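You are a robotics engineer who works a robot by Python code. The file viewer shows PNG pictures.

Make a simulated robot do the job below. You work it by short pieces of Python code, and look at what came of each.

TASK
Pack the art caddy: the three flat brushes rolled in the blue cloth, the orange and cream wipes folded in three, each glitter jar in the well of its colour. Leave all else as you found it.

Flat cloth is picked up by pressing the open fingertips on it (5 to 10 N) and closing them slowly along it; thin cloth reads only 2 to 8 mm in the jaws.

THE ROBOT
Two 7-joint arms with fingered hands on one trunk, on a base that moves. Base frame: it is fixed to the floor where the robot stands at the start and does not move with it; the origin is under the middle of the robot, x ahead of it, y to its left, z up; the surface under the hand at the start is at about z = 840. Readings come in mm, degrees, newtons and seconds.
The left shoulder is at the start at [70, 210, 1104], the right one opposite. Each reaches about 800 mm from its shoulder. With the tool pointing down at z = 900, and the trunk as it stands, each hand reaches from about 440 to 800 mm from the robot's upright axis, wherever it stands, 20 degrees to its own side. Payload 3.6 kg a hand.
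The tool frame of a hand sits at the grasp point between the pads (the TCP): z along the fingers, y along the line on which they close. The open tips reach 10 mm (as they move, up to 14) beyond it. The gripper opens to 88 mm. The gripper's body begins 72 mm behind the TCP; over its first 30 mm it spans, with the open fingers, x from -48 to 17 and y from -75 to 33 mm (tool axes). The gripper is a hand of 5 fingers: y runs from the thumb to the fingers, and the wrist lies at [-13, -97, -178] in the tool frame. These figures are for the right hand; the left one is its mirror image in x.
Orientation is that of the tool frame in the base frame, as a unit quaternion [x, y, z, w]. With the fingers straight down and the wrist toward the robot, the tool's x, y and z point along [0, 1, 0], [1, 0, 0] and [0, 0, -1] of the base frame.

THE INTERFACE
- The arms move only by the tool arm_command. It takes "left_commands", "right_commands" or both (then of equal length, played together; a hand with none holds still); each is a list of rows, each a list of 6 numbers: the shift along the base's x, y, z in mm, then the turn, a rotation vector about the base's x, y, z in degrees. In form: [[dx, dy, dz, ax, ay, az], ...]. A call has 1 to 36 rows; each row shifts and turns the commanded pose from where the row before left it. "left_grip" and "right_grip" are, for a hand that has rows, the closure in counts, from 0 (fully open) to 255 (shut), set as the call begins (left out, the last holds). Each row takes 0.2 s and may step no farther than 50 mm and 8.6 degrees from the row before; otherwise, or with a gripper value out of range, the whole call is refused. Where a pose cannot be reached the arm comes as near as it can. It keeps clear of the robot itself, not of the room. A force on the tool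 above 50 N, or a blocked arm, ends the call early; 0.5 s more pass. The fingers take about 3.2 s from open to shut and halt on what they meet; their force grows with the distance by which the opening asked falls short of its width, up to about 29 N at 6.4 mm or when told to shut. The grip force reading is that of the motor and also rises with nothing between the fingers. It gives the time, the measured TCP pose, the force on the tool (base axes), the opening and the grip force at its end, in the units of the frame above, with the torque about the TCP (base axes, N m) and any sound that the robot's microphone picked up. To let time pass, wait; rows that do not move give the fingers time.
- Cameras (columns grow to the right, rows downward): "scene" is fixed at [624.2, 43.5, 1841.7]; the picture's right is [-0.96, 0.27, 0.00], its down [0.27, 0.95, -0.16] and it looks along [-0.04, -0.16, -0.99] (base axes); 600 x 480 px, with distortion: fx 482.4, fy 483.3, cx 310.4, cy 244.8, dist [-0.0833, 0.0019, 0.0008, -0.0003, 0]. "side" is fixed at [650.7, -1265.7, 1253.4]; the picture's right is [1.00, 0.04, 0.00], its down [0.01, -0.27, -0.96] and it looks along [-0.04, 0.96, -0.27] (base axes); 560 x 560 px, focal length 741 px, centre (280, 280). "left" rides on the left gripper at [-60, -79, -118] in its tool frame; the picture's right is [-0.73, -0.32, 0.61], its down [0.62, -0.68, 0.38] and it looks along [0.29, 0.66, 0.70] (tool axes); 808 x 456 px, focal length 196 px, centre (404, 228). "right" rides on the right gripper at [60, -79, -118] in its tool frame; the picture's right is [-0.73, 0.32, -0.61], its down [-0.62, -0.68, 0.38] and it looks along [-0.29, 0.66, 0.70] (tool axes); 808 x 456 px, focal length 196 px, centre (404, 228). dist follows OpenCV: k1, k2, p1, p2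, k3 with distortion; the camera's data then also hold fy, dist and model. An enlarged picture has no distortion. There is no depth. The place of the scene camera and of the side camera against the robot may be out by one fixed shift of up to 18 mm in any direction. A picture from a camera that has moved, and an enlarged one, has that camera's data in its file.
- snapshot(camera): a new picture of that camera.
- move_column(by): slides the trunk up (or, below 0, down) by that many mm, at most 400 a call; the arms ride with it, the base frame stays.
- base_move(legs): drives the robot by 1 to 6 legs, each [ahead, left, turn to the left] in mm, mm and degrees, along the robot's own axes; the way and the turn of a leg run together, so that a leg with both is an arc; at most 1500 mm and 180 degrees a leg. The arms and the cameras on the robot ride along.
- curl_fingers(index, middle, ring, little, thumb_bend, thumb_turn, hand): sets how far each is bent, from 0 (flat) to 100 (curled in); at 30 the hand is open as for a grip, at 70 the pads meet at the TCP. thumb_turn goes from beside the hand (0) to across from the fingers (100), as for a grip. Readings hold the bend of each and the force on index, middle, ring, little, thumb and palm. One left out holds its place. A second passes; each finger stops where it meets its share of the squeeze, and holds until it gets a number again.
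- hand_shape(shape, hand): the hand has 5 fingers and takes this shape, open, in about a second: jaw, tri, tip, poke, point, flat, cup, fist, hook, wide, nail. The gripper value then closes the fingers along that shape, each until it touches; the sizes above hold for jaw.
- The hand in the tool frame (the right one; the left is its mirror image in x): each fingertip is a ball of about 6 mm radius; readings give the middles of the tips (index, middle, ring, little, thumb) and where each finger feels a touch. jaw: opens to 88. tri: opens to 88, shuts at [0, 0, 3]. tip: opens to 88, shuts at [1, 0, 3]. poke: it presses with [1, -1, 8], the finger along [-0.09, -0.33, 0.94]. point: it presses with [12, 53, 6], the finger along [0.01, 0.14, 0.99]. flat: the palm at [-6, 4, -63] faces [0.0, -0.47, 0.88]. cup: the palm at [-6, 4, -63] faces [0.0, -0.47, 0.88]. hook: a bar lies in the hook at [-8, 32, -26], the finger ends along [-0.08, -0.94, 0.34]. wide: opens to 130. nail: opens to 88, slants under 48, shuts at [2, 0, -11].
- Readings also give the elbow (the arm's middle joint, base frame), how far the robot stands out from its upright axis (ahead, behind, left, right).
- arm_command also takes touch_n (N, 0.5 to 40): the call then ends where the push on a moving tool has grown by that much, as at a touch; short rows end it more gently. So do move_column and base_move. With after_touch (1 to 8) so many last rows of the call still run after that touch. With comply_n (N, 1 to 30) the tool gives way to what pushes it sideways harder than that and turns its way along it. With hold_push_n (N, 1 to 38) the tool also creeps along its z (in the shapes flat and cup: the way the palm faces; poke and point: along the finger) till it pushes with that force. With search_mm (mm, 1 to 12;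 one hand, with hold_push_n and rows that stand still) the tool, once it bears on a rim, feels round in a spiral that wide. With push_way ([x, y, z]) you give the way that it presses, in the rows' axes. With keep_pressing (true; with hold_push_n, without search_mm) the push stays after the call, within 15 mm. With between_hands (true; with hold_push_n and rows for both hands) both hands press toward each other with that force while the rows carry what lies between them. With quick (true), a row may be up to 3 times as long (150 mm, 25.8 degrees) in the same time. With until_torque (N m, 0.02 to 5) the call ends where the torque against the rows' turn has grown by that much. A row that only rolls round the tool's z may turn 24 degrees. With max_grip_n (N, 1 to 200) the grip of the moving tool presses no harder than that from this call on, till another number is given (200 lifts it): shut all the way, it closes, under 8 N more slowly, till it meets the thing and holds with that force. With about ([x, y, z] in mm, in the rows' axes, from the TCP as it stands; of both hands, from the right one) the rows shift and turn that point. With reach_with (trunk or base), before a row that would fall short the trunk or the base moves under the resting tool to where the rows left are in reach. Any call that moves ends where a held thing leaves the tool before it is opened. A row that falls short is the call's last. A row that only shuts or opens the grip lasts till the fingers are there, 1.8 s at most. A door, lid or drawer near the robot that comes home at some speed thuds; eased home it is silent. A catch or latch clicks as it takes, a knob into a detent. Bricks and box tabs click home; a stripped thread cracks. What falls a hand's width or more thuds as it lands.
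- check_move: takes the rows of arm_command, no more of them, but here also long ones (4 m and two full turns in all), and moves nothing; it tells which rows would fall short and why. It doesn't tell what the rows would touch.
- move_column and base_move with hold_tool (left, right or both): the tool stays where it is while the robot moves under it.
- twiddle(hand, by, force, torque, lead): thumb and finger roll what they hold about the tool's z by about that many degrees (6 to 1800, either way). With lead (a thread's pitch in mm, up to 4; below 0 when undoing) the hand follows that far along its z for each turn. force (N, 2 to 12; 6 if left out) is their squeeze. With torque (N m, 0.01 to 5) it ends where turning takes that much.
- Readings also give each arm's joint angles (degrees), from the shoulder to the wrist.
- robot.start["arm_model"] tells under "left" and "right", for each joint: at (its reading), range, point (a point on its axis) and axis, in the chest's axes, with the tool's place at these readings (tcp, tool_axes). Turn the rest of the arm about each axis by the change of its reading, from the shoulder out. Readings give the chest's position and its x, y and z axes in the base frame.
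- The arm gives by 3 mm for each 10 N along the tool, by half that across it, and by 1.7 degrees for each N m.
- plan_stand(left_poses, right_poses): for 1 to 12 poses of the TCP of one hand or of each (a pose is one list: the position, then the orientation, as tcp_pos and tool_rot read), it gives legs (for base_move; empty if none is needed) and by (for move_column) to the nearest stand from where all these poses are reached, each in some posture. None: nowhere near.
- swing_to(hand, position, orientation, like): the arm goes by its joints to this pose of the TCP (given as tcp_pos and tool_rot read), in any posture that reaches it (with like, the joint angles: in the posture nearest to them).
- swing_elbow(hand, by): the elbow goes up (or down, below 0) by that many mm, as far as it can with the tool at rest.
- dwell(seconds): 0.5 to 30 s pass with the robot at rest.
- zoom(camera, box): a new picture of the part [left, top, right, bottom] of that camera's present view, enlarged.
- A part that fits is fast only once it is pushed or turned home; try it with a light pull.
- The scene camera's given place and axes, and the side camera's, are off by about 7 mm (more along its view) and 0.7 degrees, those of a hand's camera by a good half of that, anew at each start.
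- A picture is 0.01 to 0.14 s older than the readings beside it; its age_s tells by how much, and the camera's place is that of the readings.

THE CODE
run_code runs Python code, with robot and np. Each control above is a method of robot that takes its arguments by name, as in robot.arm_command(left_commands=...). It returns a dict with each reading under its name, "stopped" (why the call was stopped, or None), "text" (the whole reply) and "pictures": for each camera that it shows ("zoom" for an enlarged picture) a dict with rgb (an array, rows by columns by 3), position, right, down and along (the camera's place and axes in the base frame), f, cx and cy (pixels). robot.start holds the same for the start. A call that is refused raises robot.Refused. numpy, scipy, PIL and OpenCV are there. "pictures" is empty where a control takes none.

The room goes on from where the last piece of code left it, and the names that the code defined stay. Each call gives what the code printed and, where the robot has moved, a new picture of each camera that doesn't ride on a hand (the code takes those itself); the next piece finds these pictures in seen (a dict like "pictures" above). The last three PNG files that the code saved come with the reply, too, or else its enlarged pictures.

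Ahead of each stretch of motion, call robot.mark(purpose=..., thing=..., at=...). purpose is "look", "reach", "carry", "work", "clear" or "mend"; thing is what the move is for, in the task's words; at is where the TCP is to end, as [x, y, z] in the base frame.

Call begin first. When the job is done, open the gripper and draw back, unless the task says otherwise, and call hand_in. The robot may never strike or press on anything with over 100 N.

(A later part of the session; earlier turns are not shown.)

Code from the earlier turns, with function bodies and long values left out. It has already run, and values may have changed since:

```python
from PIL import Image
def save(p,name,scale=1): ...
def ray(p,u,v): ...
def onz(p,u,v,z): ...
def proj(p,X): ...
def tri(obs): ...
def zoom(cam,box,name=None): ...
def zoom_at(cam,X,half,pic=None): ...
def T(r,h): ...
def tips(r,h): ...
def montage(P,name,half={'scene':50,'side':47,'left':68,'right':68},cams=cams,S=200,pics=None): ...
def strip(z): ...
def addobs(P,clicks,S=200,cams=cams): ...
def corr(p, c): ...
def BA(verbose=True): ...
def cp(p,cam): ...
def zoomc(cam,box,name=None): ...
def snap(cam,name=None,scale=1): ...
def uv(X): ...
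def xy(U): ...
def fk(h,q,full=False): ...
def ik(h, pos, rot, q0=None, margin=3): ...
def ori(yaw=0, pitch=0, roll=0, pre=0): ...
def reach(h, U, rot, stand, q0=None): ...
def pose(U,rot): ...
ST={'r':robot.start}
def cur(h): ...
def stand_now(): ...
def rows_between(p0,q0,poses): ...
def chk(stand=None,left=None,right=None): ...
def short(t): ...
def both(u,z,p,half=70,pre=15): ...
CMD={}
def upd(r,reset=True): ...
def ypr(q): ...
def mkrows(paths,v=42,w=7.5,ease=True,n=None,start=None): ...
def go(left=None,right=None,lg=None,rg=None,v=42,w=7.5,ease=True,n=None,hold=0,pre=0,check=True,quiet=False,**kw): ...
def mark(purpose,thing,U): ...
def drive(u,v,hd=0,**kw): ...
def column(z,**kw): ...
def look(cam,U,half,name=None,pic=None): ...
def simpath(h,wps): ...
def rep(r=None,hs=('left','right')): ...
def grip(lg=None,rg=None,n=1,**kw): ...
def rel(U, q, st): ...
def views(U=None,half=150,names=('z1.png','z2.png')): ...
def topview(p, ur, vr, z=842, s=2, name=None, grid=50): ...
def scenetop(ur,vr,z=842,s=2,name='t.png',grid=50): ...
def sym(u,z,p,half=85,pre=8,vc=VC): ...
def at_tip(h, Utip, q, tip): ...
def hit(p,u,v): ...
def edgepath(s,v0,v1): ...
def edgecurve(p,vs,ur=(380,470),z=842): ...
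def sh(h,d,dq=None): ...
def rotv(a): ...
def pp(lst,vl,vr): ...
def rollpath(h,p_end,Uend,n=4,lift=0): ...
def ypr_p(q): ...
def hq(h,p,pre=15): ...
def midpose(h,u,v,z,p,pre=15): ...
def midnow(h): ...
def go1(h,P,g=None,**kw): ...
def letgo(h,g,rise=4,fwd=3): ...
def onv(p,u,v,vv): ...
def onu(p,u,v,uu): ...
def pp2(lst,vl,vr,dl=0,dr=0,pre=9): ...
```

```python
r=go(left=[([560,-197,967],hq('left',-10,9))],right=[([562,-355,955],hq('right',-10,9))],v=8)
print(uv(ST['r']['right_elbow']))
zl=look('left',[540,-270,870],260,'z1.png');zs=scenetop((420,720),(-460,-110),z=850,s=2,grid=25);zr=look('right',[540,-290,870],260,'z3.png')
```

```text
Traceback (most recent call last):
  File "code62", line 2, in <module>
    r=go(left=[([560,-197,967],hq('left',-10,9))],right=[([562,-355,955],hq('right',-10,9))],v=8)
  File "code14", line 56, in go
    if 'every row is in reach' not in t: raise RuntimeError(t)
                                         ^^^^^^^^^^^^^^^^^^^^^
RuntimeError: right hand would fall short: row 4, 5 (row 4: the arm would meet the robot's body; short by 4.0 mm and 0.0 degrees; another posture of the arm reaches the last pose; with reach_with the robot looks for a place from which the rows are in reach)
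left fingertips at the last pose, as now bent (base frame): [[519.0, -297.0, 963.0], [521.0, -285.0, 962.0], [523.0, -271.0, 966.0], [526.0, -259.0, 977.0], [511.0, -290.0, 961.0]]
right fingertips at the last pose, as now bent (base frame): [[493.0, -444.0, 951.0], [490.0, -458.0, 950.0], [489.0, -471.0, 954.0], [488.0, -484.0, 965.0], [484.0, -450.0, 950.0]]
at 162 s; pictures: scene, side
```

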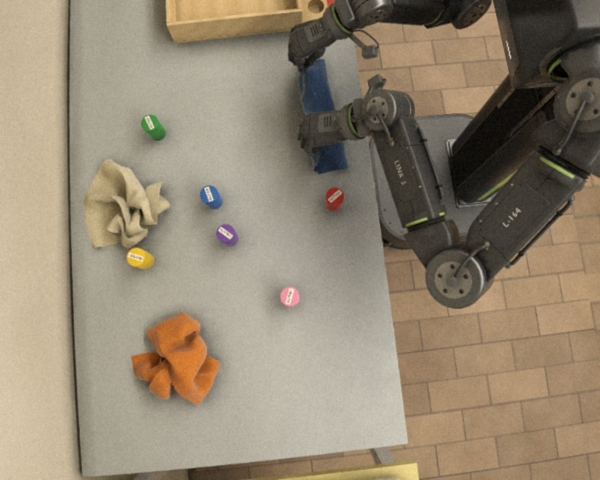

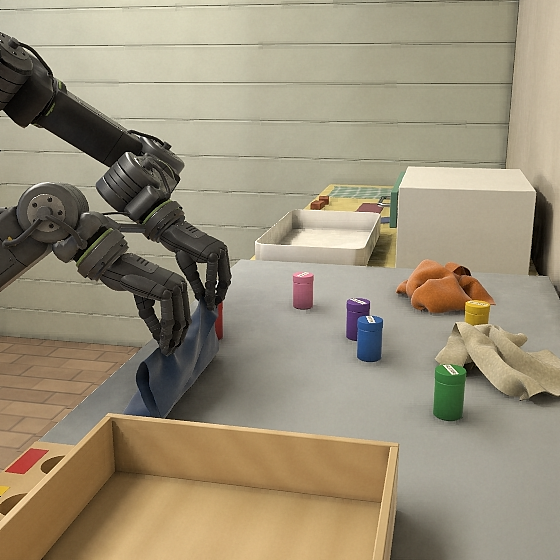

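```python
r=go(left=[([585,-197,945],hq('left',-12,9)),([612,-197,966],hq('left',-15,9))],right=[([588,-355,940],hq('right',-12,9)),([612,-355,955],hq('right',-15,9))],v=12)
print(uv(ST['r']['right_elbow']))
zl=look('left',[580,-270,870],260,'z1.png');zs=scenetop((420,720),(-460,-110),z=850,s=2,grid=25);zr=look('right',[580,-290,870],260,'z3.png')
```

```text
L t=163.5 uv [ 612.5 -196.7  964.2] ypr [ -9.3 -14.7   2.3] F [-0.4  0.1 -0.3] w 0.0 g 11.8 ff [0.0, 0.0, 0.0, 0.0, 0.0, 0.0] q [48, 42, -70, 123, 11, -77, 67] elz 1090.0
R t=163.5 uv [ 612.5 -354.2  953.6] ypr [  9.4 -14.9  -2.4] F [-0.3  0.  -1. ] w 0.0 g 12.1 ff [0.1, 0.1, 0.1, 0.1, 0.1, 0.0] q [8, 0, -23, 120, -11, -77, 12] elz 948.0
[ 247.3 -487.9  948. ]
at 164 s; pictures: scene, side, z1.png, t.png, z3.png
```

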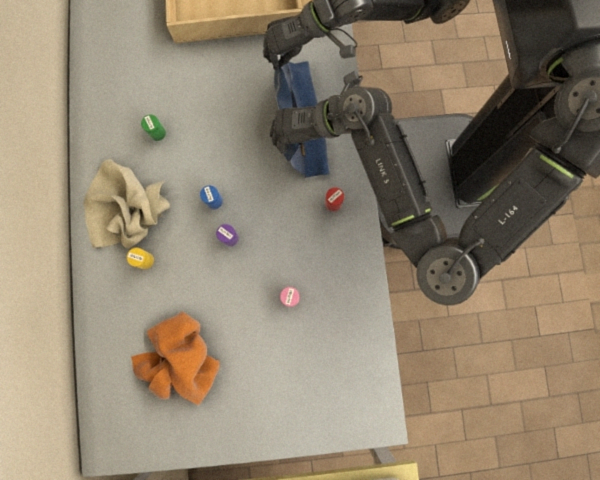

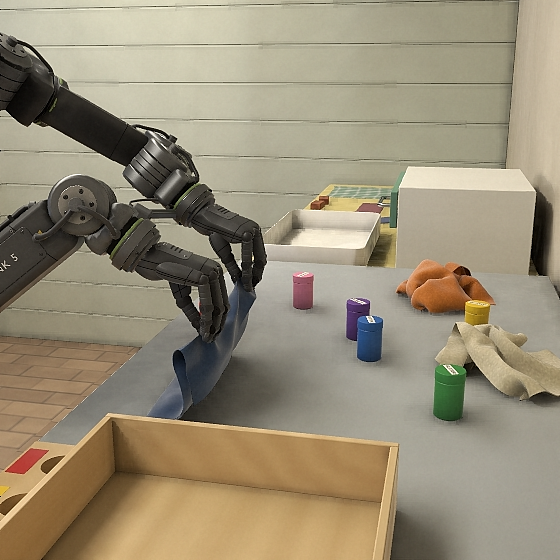

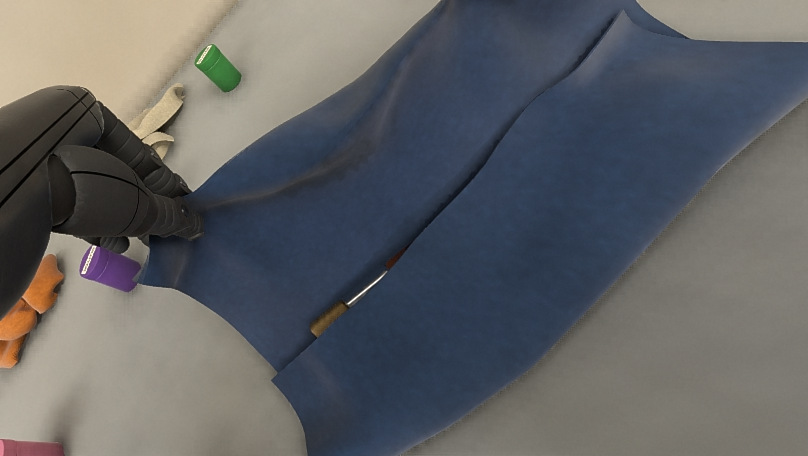

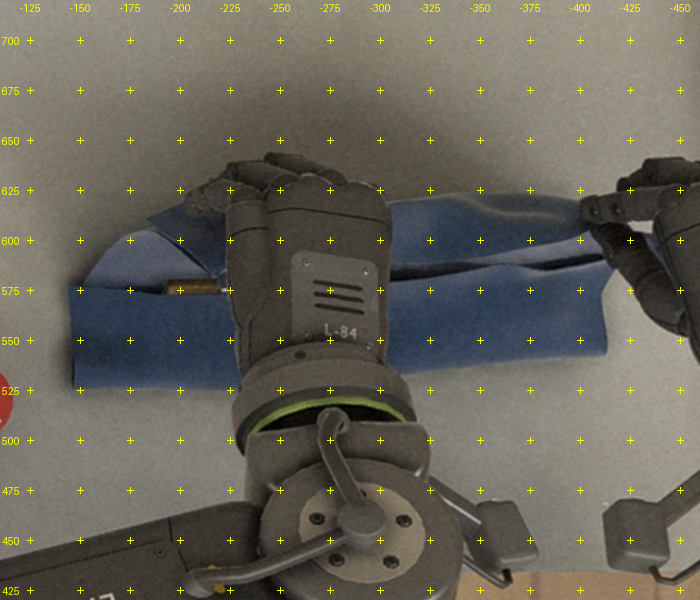

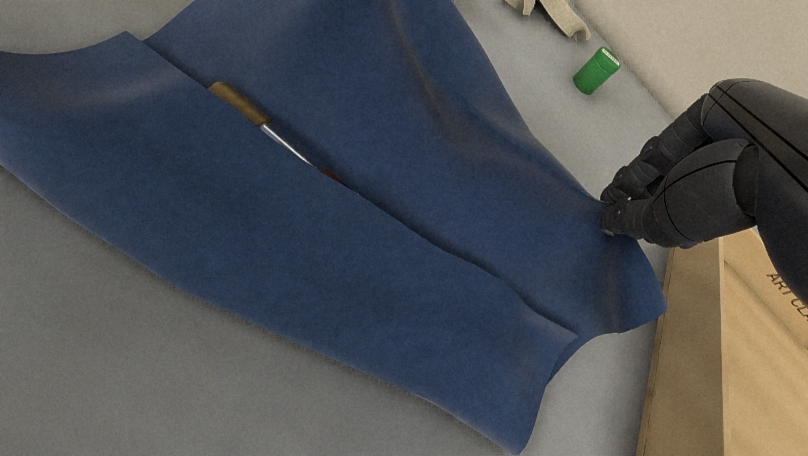

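```python
r=upd(robot.swing_elbow(hand='right',by=150),False);rep(r,('right',))
r=go(left=[([548,-197,962],hq('left',-12,9))],right=[([556,-355,955],hq('right',-12,9))],v=14)
zl=look('left',[550,-270,870],260,'z1.png');zd=zoomc('side',[80,270,280,470],'z2.png');zr=look('right',[550,-290,870],260,'z3.png')
```

```text
R t=165.3 uv [ 612.1 -354.7  954.1] ypr [  9.4 -15.   -2.3] F [ 0.4 -0.  -0.5] w 0.0 g 11.7 ff [0.1, 0.1, 0.0, 0.0, 0.1, 0.1] q [52, 37, -77, 120, 9, -78, 71] elz 1092.0
L t=167.1 uv [ 548.6 -197.1  961. ] ypr [ -9.3 -11.9   1.9] F [ 0.1  0.3 -0.3] w 0.0 g 11.8 ff [0.0, 0.0, 0.0, 0.0, 0.0, 0.0] q [72, 45, -101, 134, 14, -81, 90] elz 1168.0
R t=167.1 uv [ 556.8 -354.8  953.8] ypr [  9.5 -11.9  -2.2] F [ 0.6 -0.3 -0.5] w 0.0 g 11.9 ff [0.1, 0.0, 0.0, 0.2, 0.0, 0.0] q [80, 37, -110, 130, 16, -81, 98] elz 1191.0
at 168 s; pictures: scene, side, z1.png, z2.png, z3.png
```

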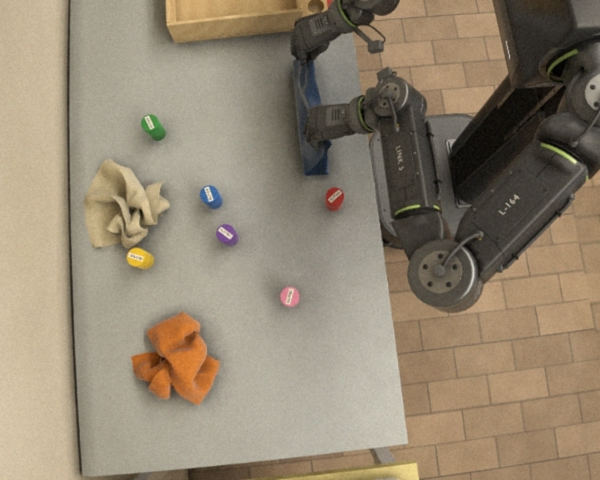

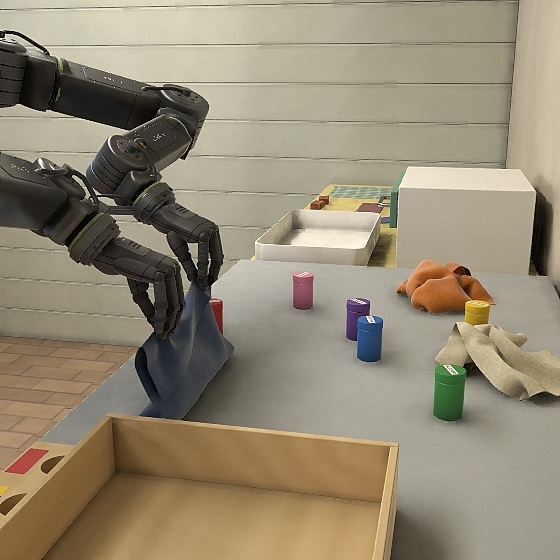

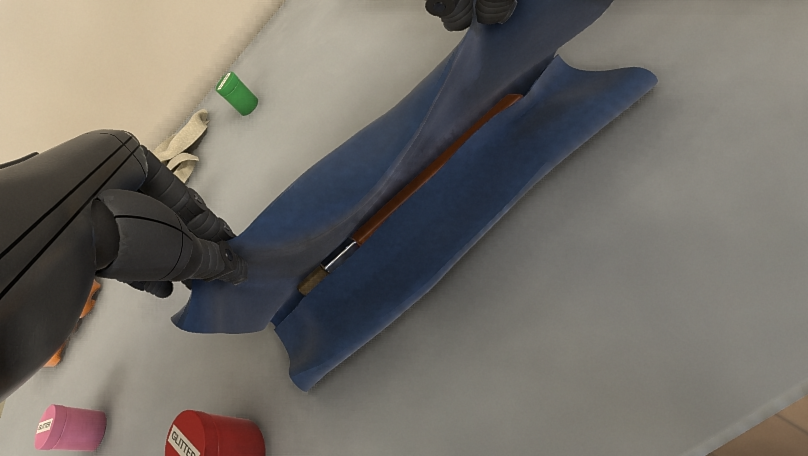

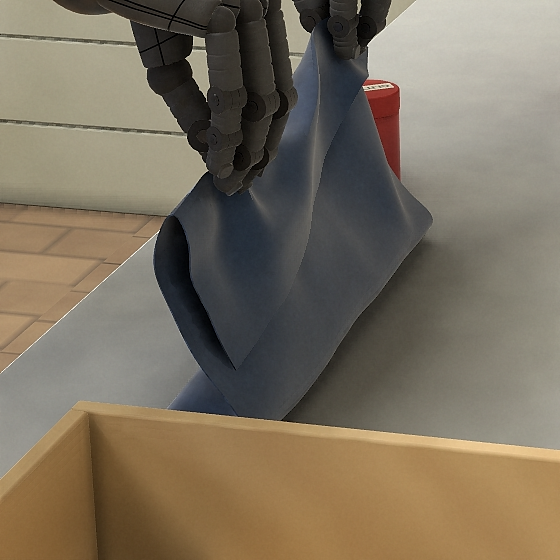

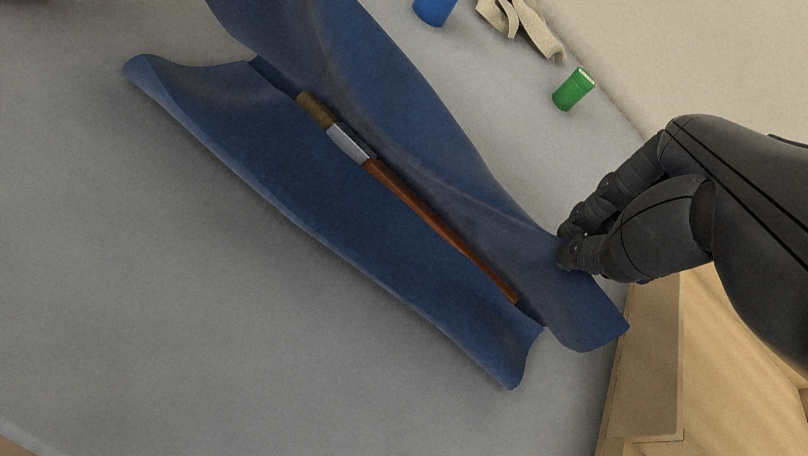

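```python
for nm,a,b in [('or tip',(299,290),(299,95)),('or fer',(355,243),(372,160)),('or end',(519,96),(516,301)),('flap L',(276,330),(244,62)),('flap R',(556,55),(540,329)),('rear L',(305,391),(123,70)),('rear R',(657,82),(512,390))]:
    X,e=tri([(zl,*a),(zr,*b)]);print(nm,uv(X),np.round(e,1))
zs=scenetop((470,670),(-460,-110),z=860,s=2,grid=25)
```

```text
or tip [ 571.4 -189.7  865.1] [1.1 1.1]
or fer [ 573.1 -242.5  861.7] [1. 1.]
or end [ 567.2 -375.1  865.9] [0.8 0.8]
flap L [ 572.8 -150.3  847.5] [0. 0.]
flap R [ 561.3 -397.4  874.8] [1.8 1.8]
rear L [ 524.1 -151.2  852.8] [0.2 0.2]
rear R [ 531.8 -412.3  845. ] [0.6 0.6]
at 168 s; pictures: t.png
```

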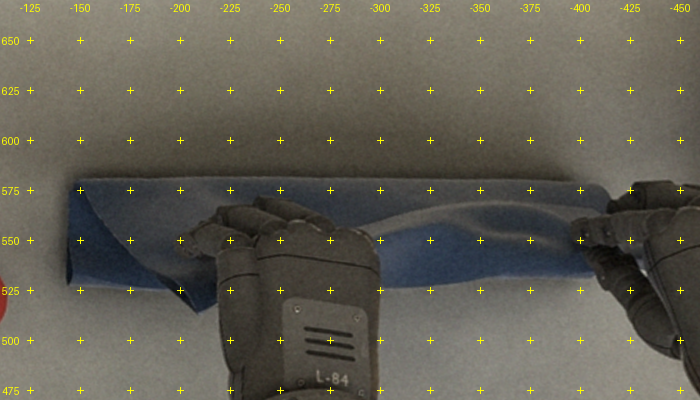

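```python
for pe,pre in [(-12,9),(0,9),(-12,18),(-40,9)]:
    lst=[(535,972,-12+(pe+12)*.3),(500,950,-12+(pe+12)*.6),(474,912,pe),(466,875,pe)]
    d=pp2(lst,-197,-355,-2,2,pre)
    print(pe,pre,short(chk(None,**d))[:200])
    print('  base 50',short(chk((50,-290,0,1248),**d))[:200])
```

```text
-12 9 left hand would fall short: row 3, 4 (row 3: joint 3, 6 at its end (1 is at the shoulder); short by 23.0 mm and 1.0 degrees; another posture of the arm reaches the last p | right hand would fall short
  base 50 every row is in reach
0 9 every row is in reach
  base 50 every row is in reach
-12 18 right hand would fall short: row 4 (row 4: joint 3, 6 at its end (1 is at the shoulder); short by 28.0 mm and 1.0 degrees; another posture of the arm reaches the last pos
  base 50 every row is in reach
-40 9 left hand would fall short: row 2, 3, 4 (row 2: joint 3, 6 at its end (1 is at the shoulder); short by 42.0 mm and 9.0 degrees; another posture of the arm reaches the las | right hand would fall short
  base 50 right hand would fall short: row 2, 3, 4 (row 2: joint 3, 6 at its end (1 is at the shoulder); short by 18.0 mm and 4.0 degrees; another posture of the arm reaches the la
at 168 s; pictures: scene, side
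```

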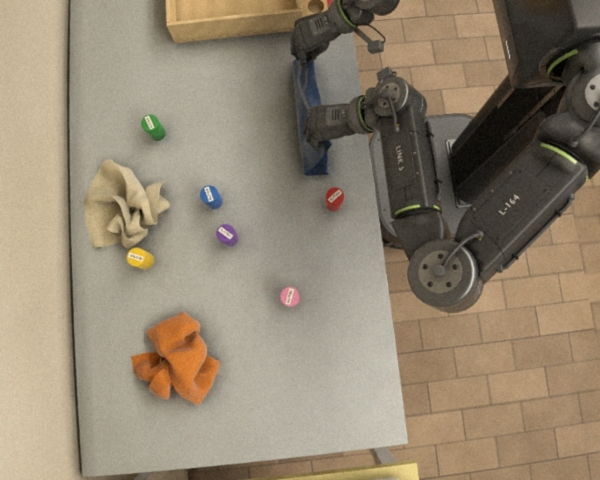

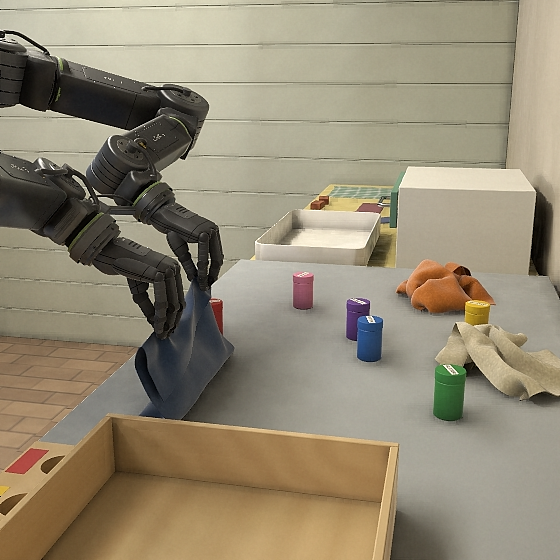

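```python
r=go(left=[([u,-197,z],hq('left',p,9)) for u,z,p in[(528,964,-6),(495,945,-2),(468,910,0),(458,875,0)]],
     right=[([u,-355,z],hq('right',p,9)) for u,z,p in[(535,957,-6),(502,938,-2),(476,906,0),(466,873,0)]],v=14)
zl=look('left',[520,-270,860],220,'z1.png');zs=scenetop((420,640),(-460,-110),z=855,s=2,grid=25);zd=zoomc('side',[60,300,240,480],'z3.png')
```

```text
L t=171.4 uv [ 458.3 -197.   874. ] ypr [-9.1  0.1 -0.2] F [-0.1 -0.2  0. ] w 0.0 g 11.5 ff [0.0, 0.0, 0.0, 0.1, 0.1, 0.0] q [72, 41, -120, 135, 11, -80, 105] elz 1155.0
R t=171.4 uv [ 466.1 -354.7  871.7] ypr [ 9.3 -0.  -0.2] F [0.5 0.2 0.2] w 0.0 g 11.9 ff [0.1, 0.0, 0.1, 0.1, 0.0, 0.1] q [78, 31, -125, 132, 16, -80, 113] elz 1175.0
at 171 s; pictures: scene, side, z1.png, t.png, z3.png
```

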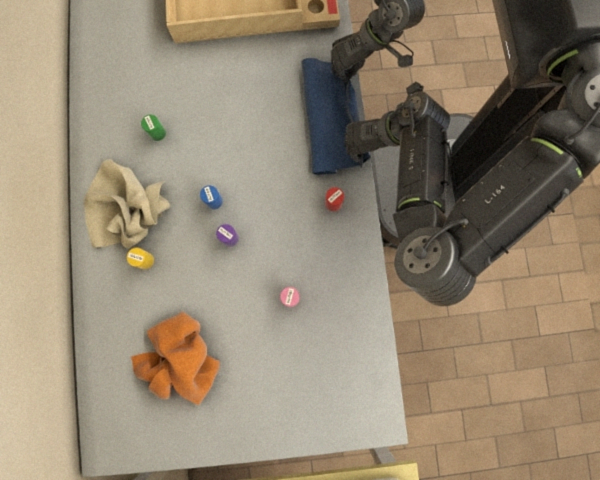

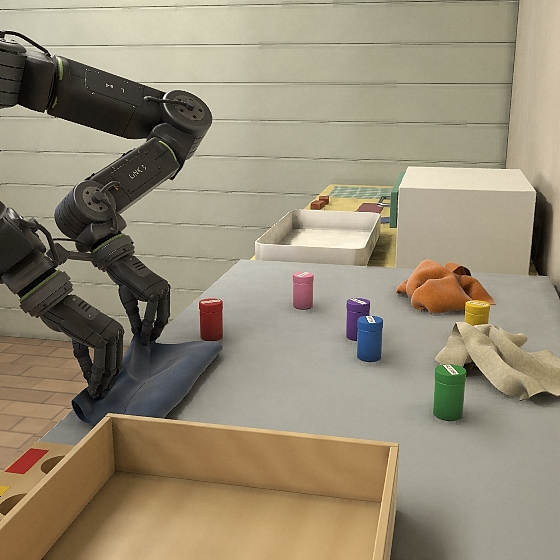

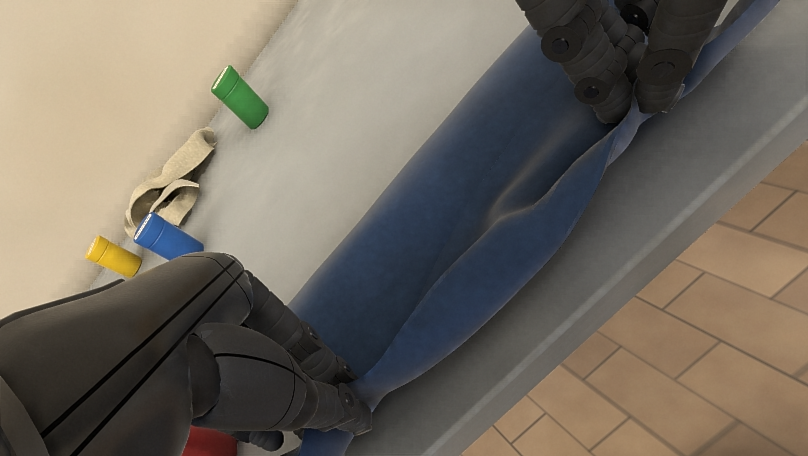

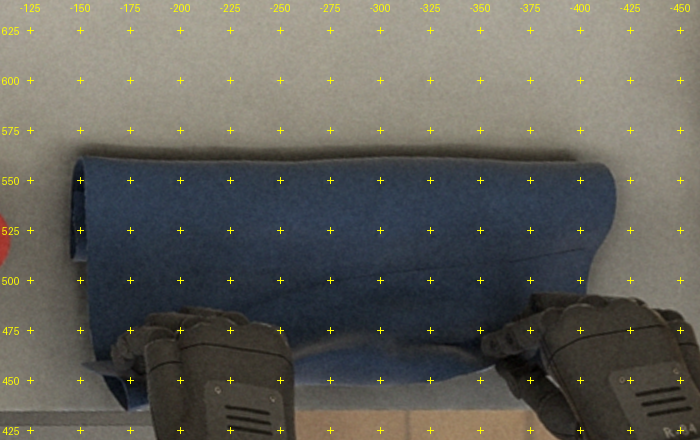

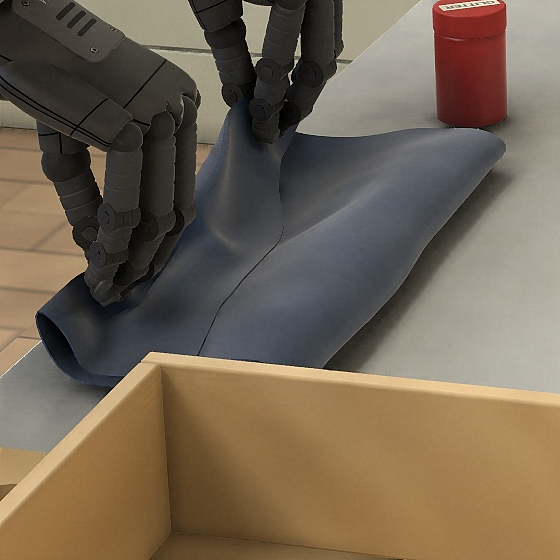

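```python
for h in('left','right'): CMD[h]=cur(h)
go(left=[sh('left',[-10,0,-6],rotv(3))],right=[sh('right',[-12,0,-6],rotv(3))],lg=175,rg=175,n=5,hold=1,quiet=True,check=False)
r=go(left=[([452,-198,890],hq('left',4,9)),([500,-212,905],hq('left',-3,13))],right=[([456,-355,888],hq('right',4,9)),([480,-358,895],hq('right',3,12))],lg=70,rg=130,v=20)
zl=look('left',[500,-290,860],220,'z1.png');zs=scenetop((400,640),(-460,-110),z=855,s=2,grid=25);zd=zoomc('side',[30,300,240,480],'z3.png')
```

```text
L t=174.3 uv [ 499.6 -212.8  905.7] ypr [-12.9  -2.9   0.8] F [-0.3  0.1 -0.3] w 62.9 g 0.0 ff [0.0, 0.0, 0.2, 0.0, 0.0, 0.1] q [78, 39, -117, 133, 16, -76, 100] elz 1181.0
R t=174.3 uv [ 480.  -358.4  895.1] ypr [11.7  3.   0.4] F [-0.4 -0.1  0.3] w 42.8 g 0.0 ff [0.0, 0.1, 0.0, 0.0, 0.0, 0.0] q [84, 34, -123, 132, 24, -74, 107] elz 1203.0
at 174 s; pictures: scene, side, z1.png, t.png, z3.png
```

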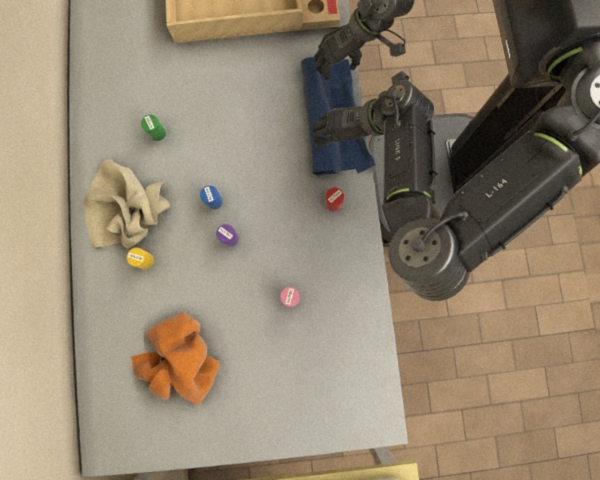

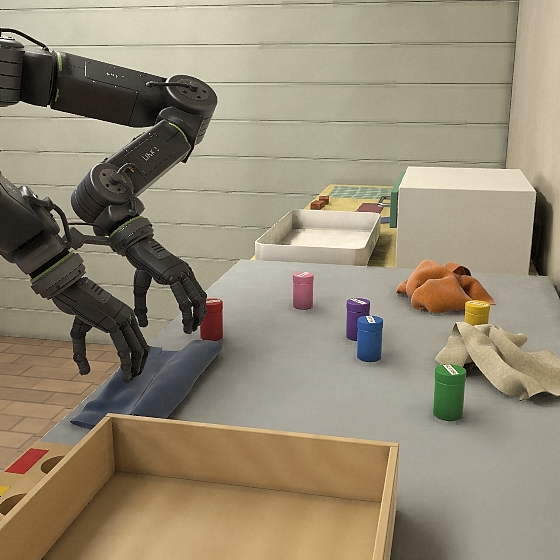

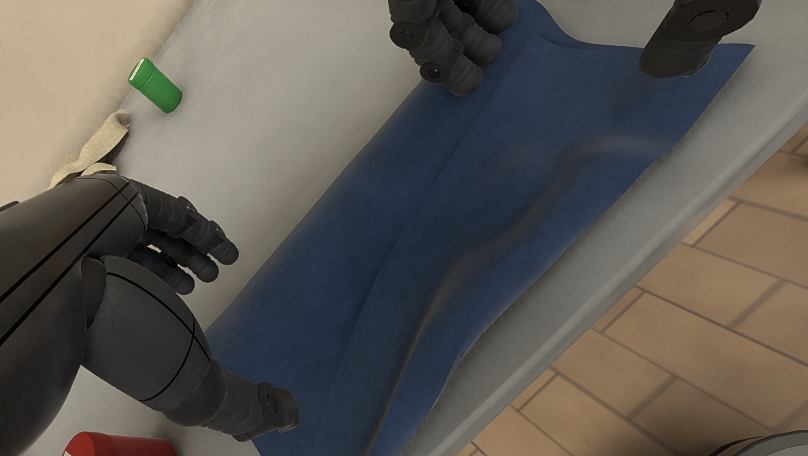

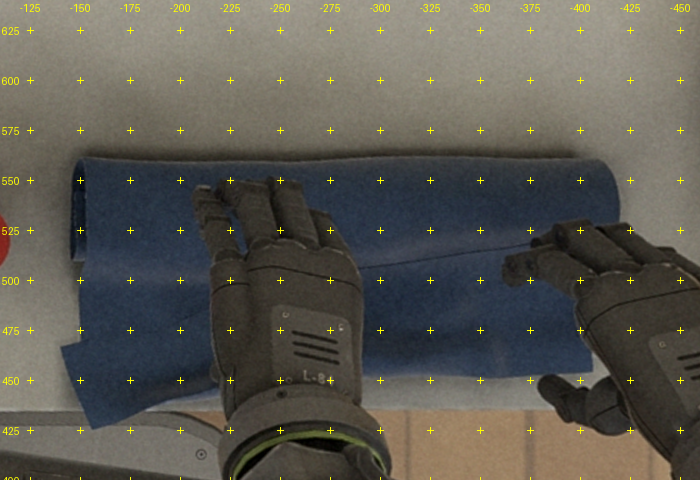

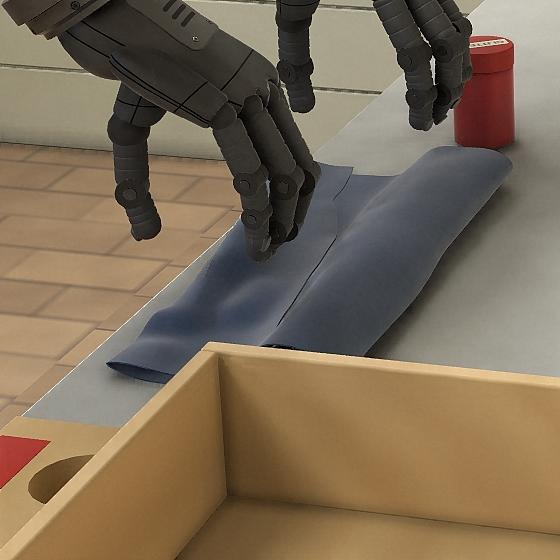

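```python
for h in('left','right'): CMD[h]=cur(h)
th=[0,-41,2]
go(left=[([532,-213,885],hq('left',-3,14)),([536,-213,854],hq('left',-2,14))],
   right=[at_tip('right',[503,-364,885],hq('right',-18,14),th),at_tip('right',[510,-364,862],hq('right',-22,14),th)],rg=52,lg=62,v=14,quiet=True)
r=grip(lg=255,max_grip_n=12)
print(uv(tips(ST['r'],'left'))[[0,1,2,4]],uv(tips(ST['r'],'right'))[[0,1,2,4]])
zl=look('left',[510,-320,860],160,'z1.png');zs=scenetop((400,640),(-460,-110),z=855,s=2,grid=25);zd=zoomc('side',[50,310,230,470],'z3.png')
```

```text
>> left_mean force [-0.16, 0.15, 0.68]
  >> left_touch [[-6.7, 4.5, 4.5], [7.8, 1.2, 3.7], None, None, [-2.6, -16.1, 2.9]]
  >> right_mean force [-0.18, -0.16, -0.26]
L t=179.6 uv [ 536.3 -212.5  853.6] ypr [-14.   -2.1   0.7] F [-0.3  0.1  1.5] w 6.1 g 12.3 ff [4.2, 3.3, 0.0, 0.0, 7.3, 0.0] q [74, 36, -118, 120, 15, -66, 98] elz 1163.0
[[ 542.9 -220.4  849.5]
 [ 543.7 -205.2  849.2]
 [ 544.2 -188.7  851.7]
 [ 516.7 -210.   849.4]] [[ 583.4 -338.5  889.8]
 [ 586.7 -352.4  891.4]
 [ 588.4 -365.9  895.5]
 [ 508.9 -363.7  861.3]]
at 180 s; pictures: scene, side, z1.png, t.png, z3.png
```

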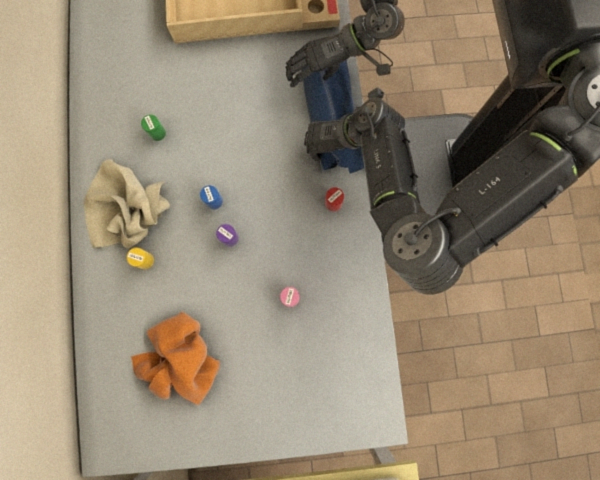

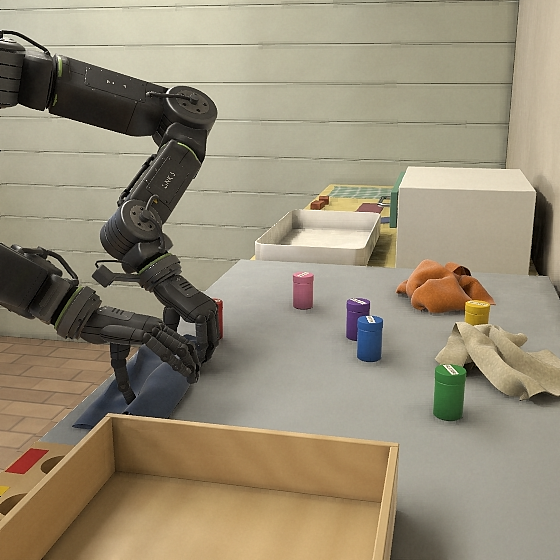

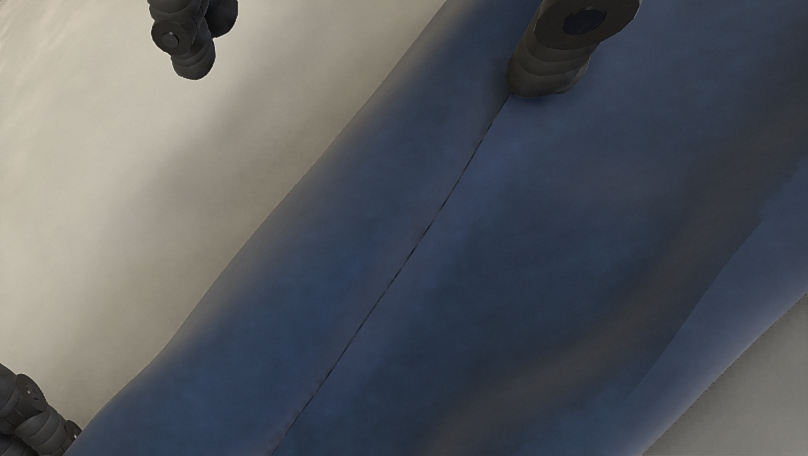

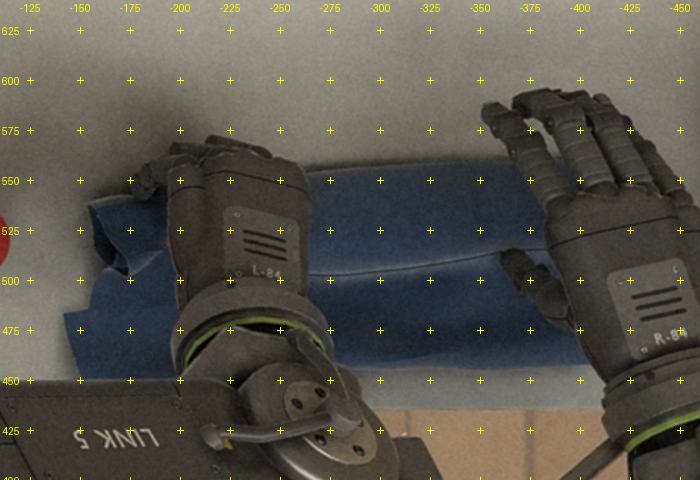

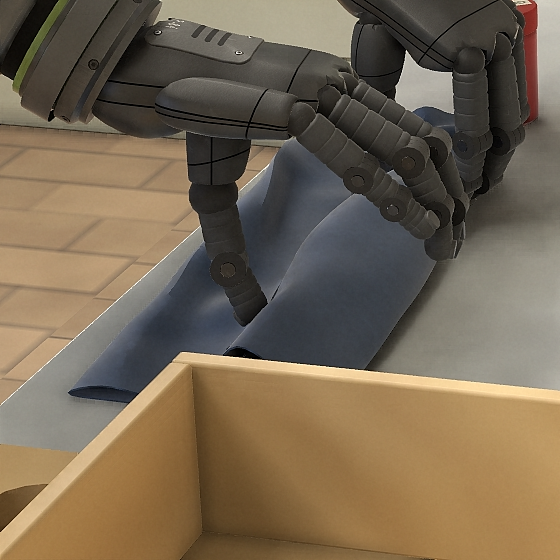

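```python
q=hq('right',-22,14)
r=go1('right',[at_tip('right',[504,-364,852],q,th),at_tip('right',[490,-364,851],q,th),at_tip('right',[474,-364,851],q,th),at_tip('right',[474,-364,868],q,th)],v=10)
zl=look('left',[510,-320,860],160,'z1.png');zs=scenetop((400,640),(-460,-110),z=855,s=2,grid=25);zd=zoomc('side',[50,310,230,470],'z3.png')
```

```text
>> left_touch [[-5.5, 3.7, 4.8], [7.4, 0.6, 4.5], None, None, [-2.2, -16.7, 4.0]]
R t=181.8 uv [ 510.2 -353.8  884.8] ypr [ 15.3 -21.3  -5.4] F [ 0.5 -0.6 -1.4] w 68.0 g 0.0 ff [0.1, 0.0, 0.1, 0.0, 0.0, 0.0] q [45, 41, -98, 129, -19, -81, 85] elz 1067.0
at 182 s; pictures: scene, side, z1.png, t.png, z3.png
```

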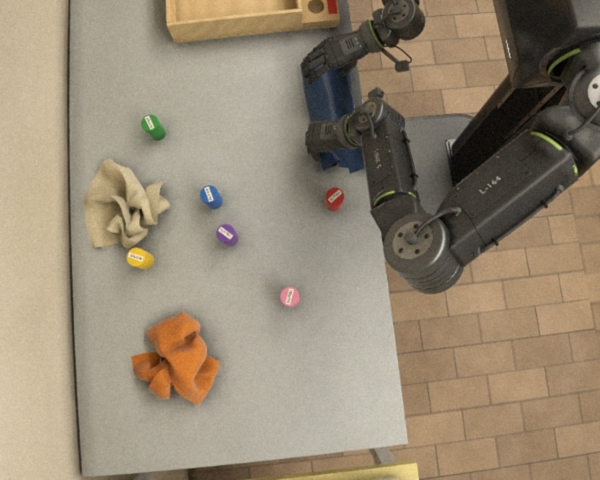

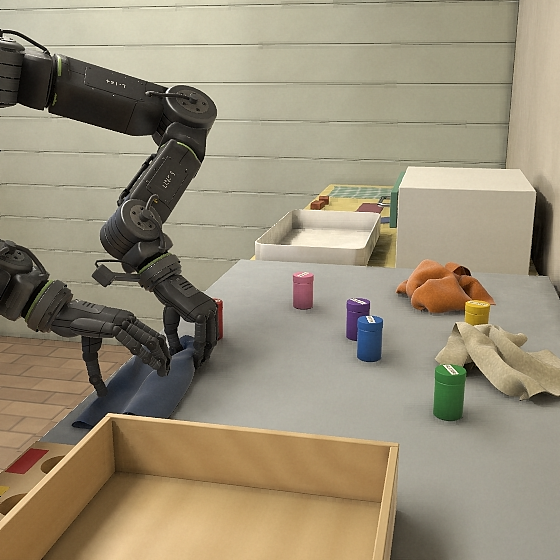

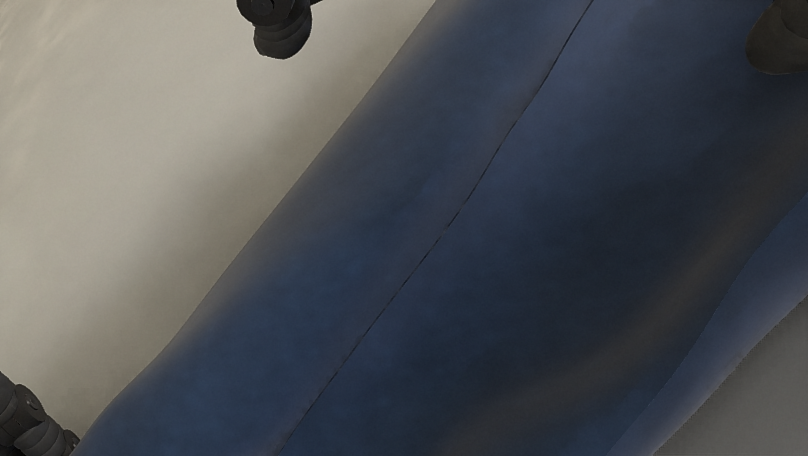

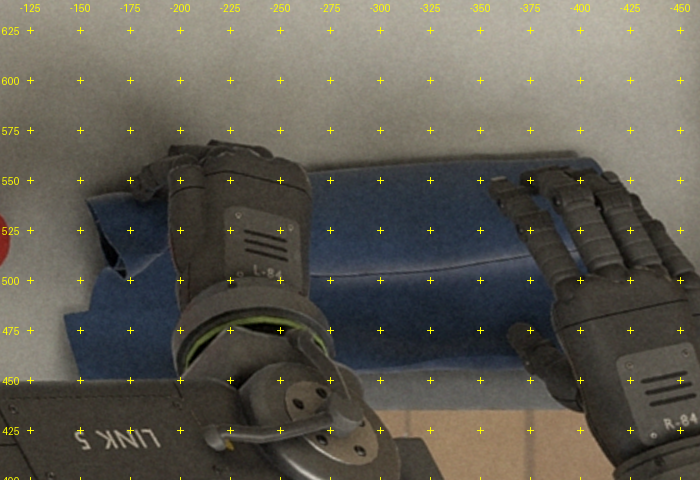

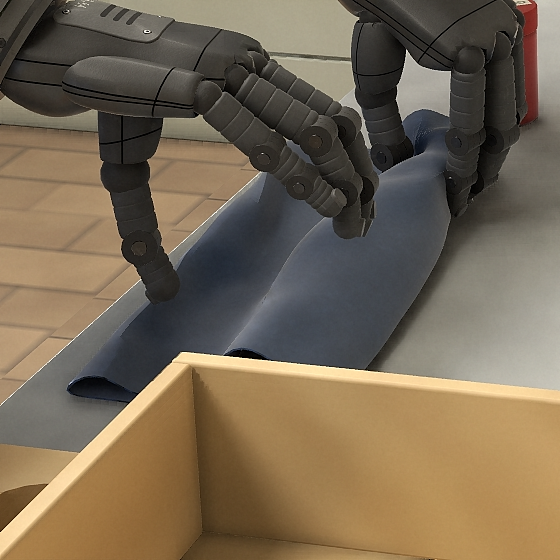

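```python
CMD['left']=cur('left')
r=go(left=[sh('left',[0,0,6]),sh('left',[12,0,35])],right=[([520,-365,915],hq('right',-14,14)),([545,-372,955],hq('right',-5,14))],v=10,max_grip_n=20)
zr=look('right',[540,-310,870],220,'z1.png');zs=scenetop((400,640),(-460,-110),z=870,s=2,grid=25);zd=zoomc('side',[50,290,230,470],'z3.png')
```

```text
>> left_touch [[-10.7, 0.3, 3.9], [4.9, 0.4, 6.2], [18.1, -1.5, 0.5], None, [-2.0, -18.1, 4.4]]
L t=184.4 uv [ 547.9 -212.8  887.9] ypr [-14.   -2.1   0.4] F [-0.4 -0.6 -1.4] w 0.0 g 13.9 ff [10.2, 8.3, 1.5, 0.0, 20.1, 0.1] q [78, 38, -116, 122, 20, -66, 95] elz 1184.0
R t=184.4 uv [ 545.6 -371.6  955.1] ypr [14.3 -4.9 -0.9] F [-0.5 -0.3 -0.3] w 68.0 g 0.0 ff [0.1, 0.0, 0.1, 0.1, 0.0, 0.0] q [60, 45, -85, 131, 23, -79, 74] elz 1131.0
at 185 s; pictures: scene, side, z1.png, t.png, z3.png
```

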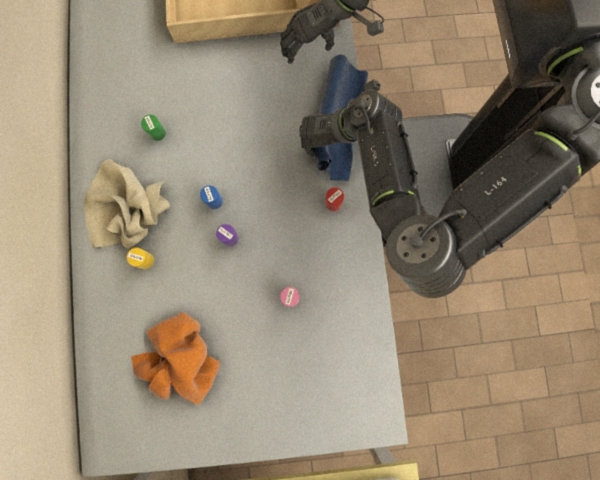

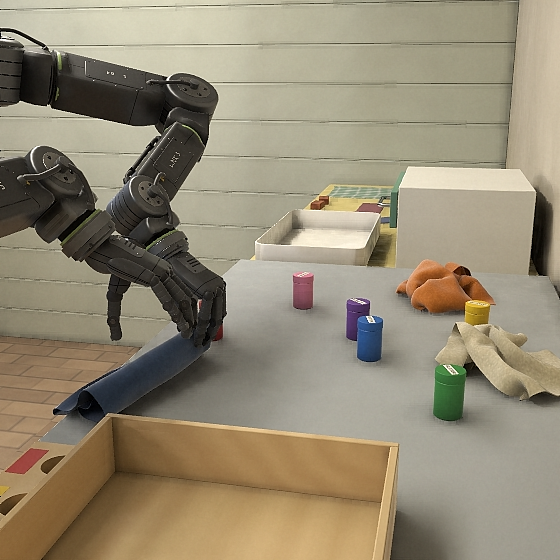

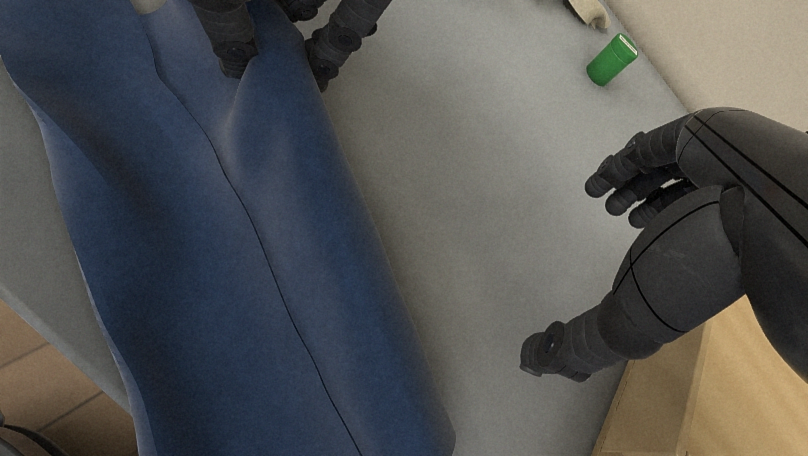

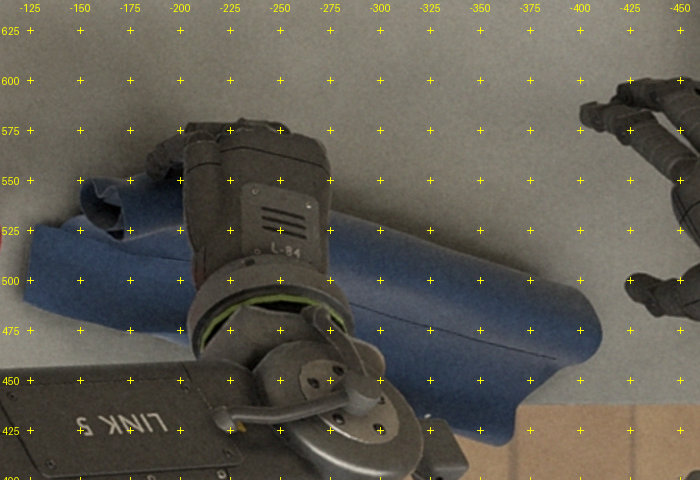

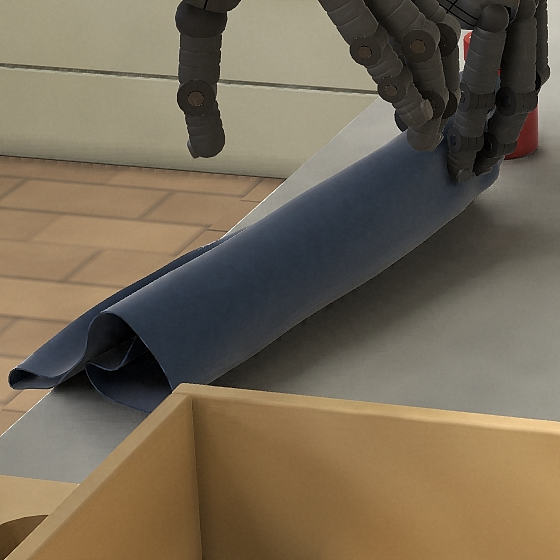

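```python
r=go(left=[([570,-212,892],ori(-4,-2,-3)),([600,-208,915],ori(5,-2,-9))],right=[([570,-385,965],hq('right',-5,16)),([598,-392,975],hq('right',-5,18))],v=14,w=3)
zr=look('right',[590,-310,890],240,'z1.png');zs=scenetop((440,680),(-460,-110),z=900,s=2,grid=25);zd=zoomc('side',[90,280,270,460],'z3.png')
```

```text
>> left_touch [[-10.6, -0.5, 4.0], [4.6, 0.6, 6.2], [17.7, -2.2, 0.7], None, [-1.9, -18.4, 3.9]]
L t=187.1 uv [ 599.9 -208.   914.2] ypr [ 5.  -2.  -9.2] F [-0.5  0.3 -1.5] w 0.0 g 13.2 ff [10.2, 8.4, 1.4, 0.1, 20.1, 0.1] q [78, 39, -108, 116, 27, -67, 106] elz 1185.0
R t=187.1 uv [ 598.  -392.1  974.8] ypr [18.1 -4.6 -1.3] F [ 0.6 -0.1 -0.1] w 68.0 g 0.1 ff [0.0, 0.0, 0.1, 0.0, 0.1, 0.1] q [64, 48, -81, 123, 33, -70, 62] elz 1153.0
at 188 s; pictures: scene, side, z1.png, t.png, z3.png
```

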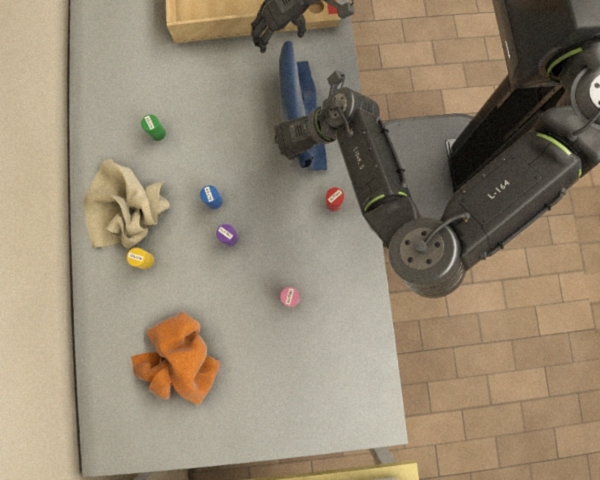

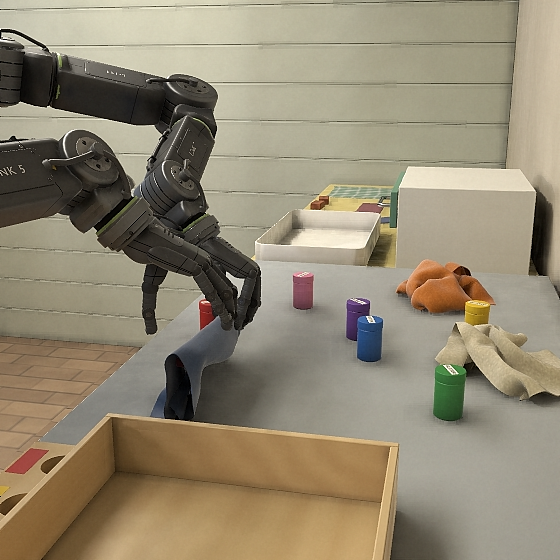

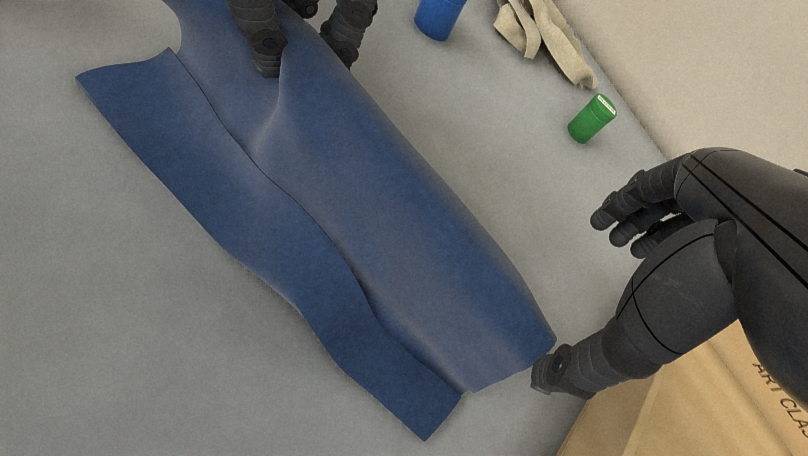

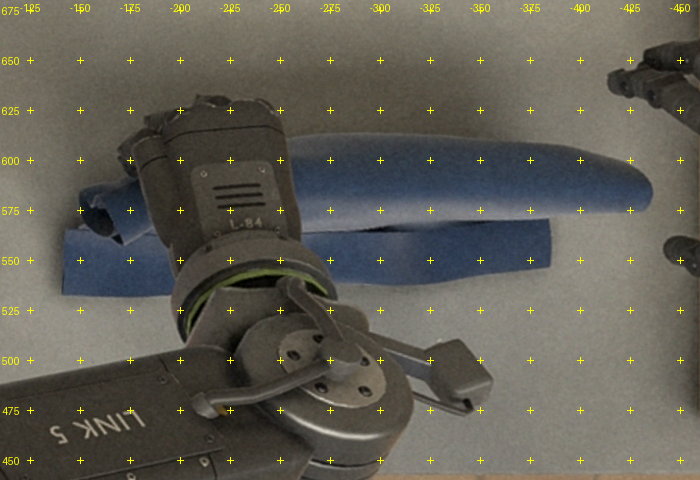

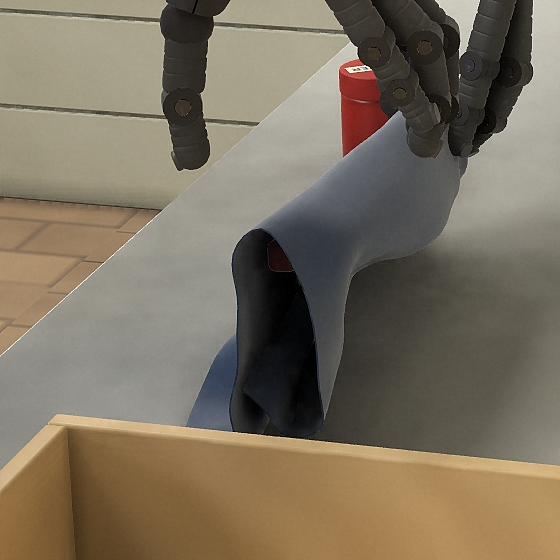

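```python
zd=zoomc('side',[140,335,234,429]);im=zd['rgb'].astype(float)/255;Image.fromarray((np.clip(im*2.2,0,1)**0.6*255).astype(np.uint8)).resize((900,900)).save('z3.png')
zs=zoomc('scene',[270,120,370,200]);im=zs['rgb'].astype(float)/255;Image.fromarray((np.clip(im*1.6,0,1)**0.7*255).astype(np.uint8)).save('z2.png')
zl=look('left',[590,-290,890],260,'z1.png')
```

```text
at 188 s; pictures: z3.png, z2.png, z1.png
```

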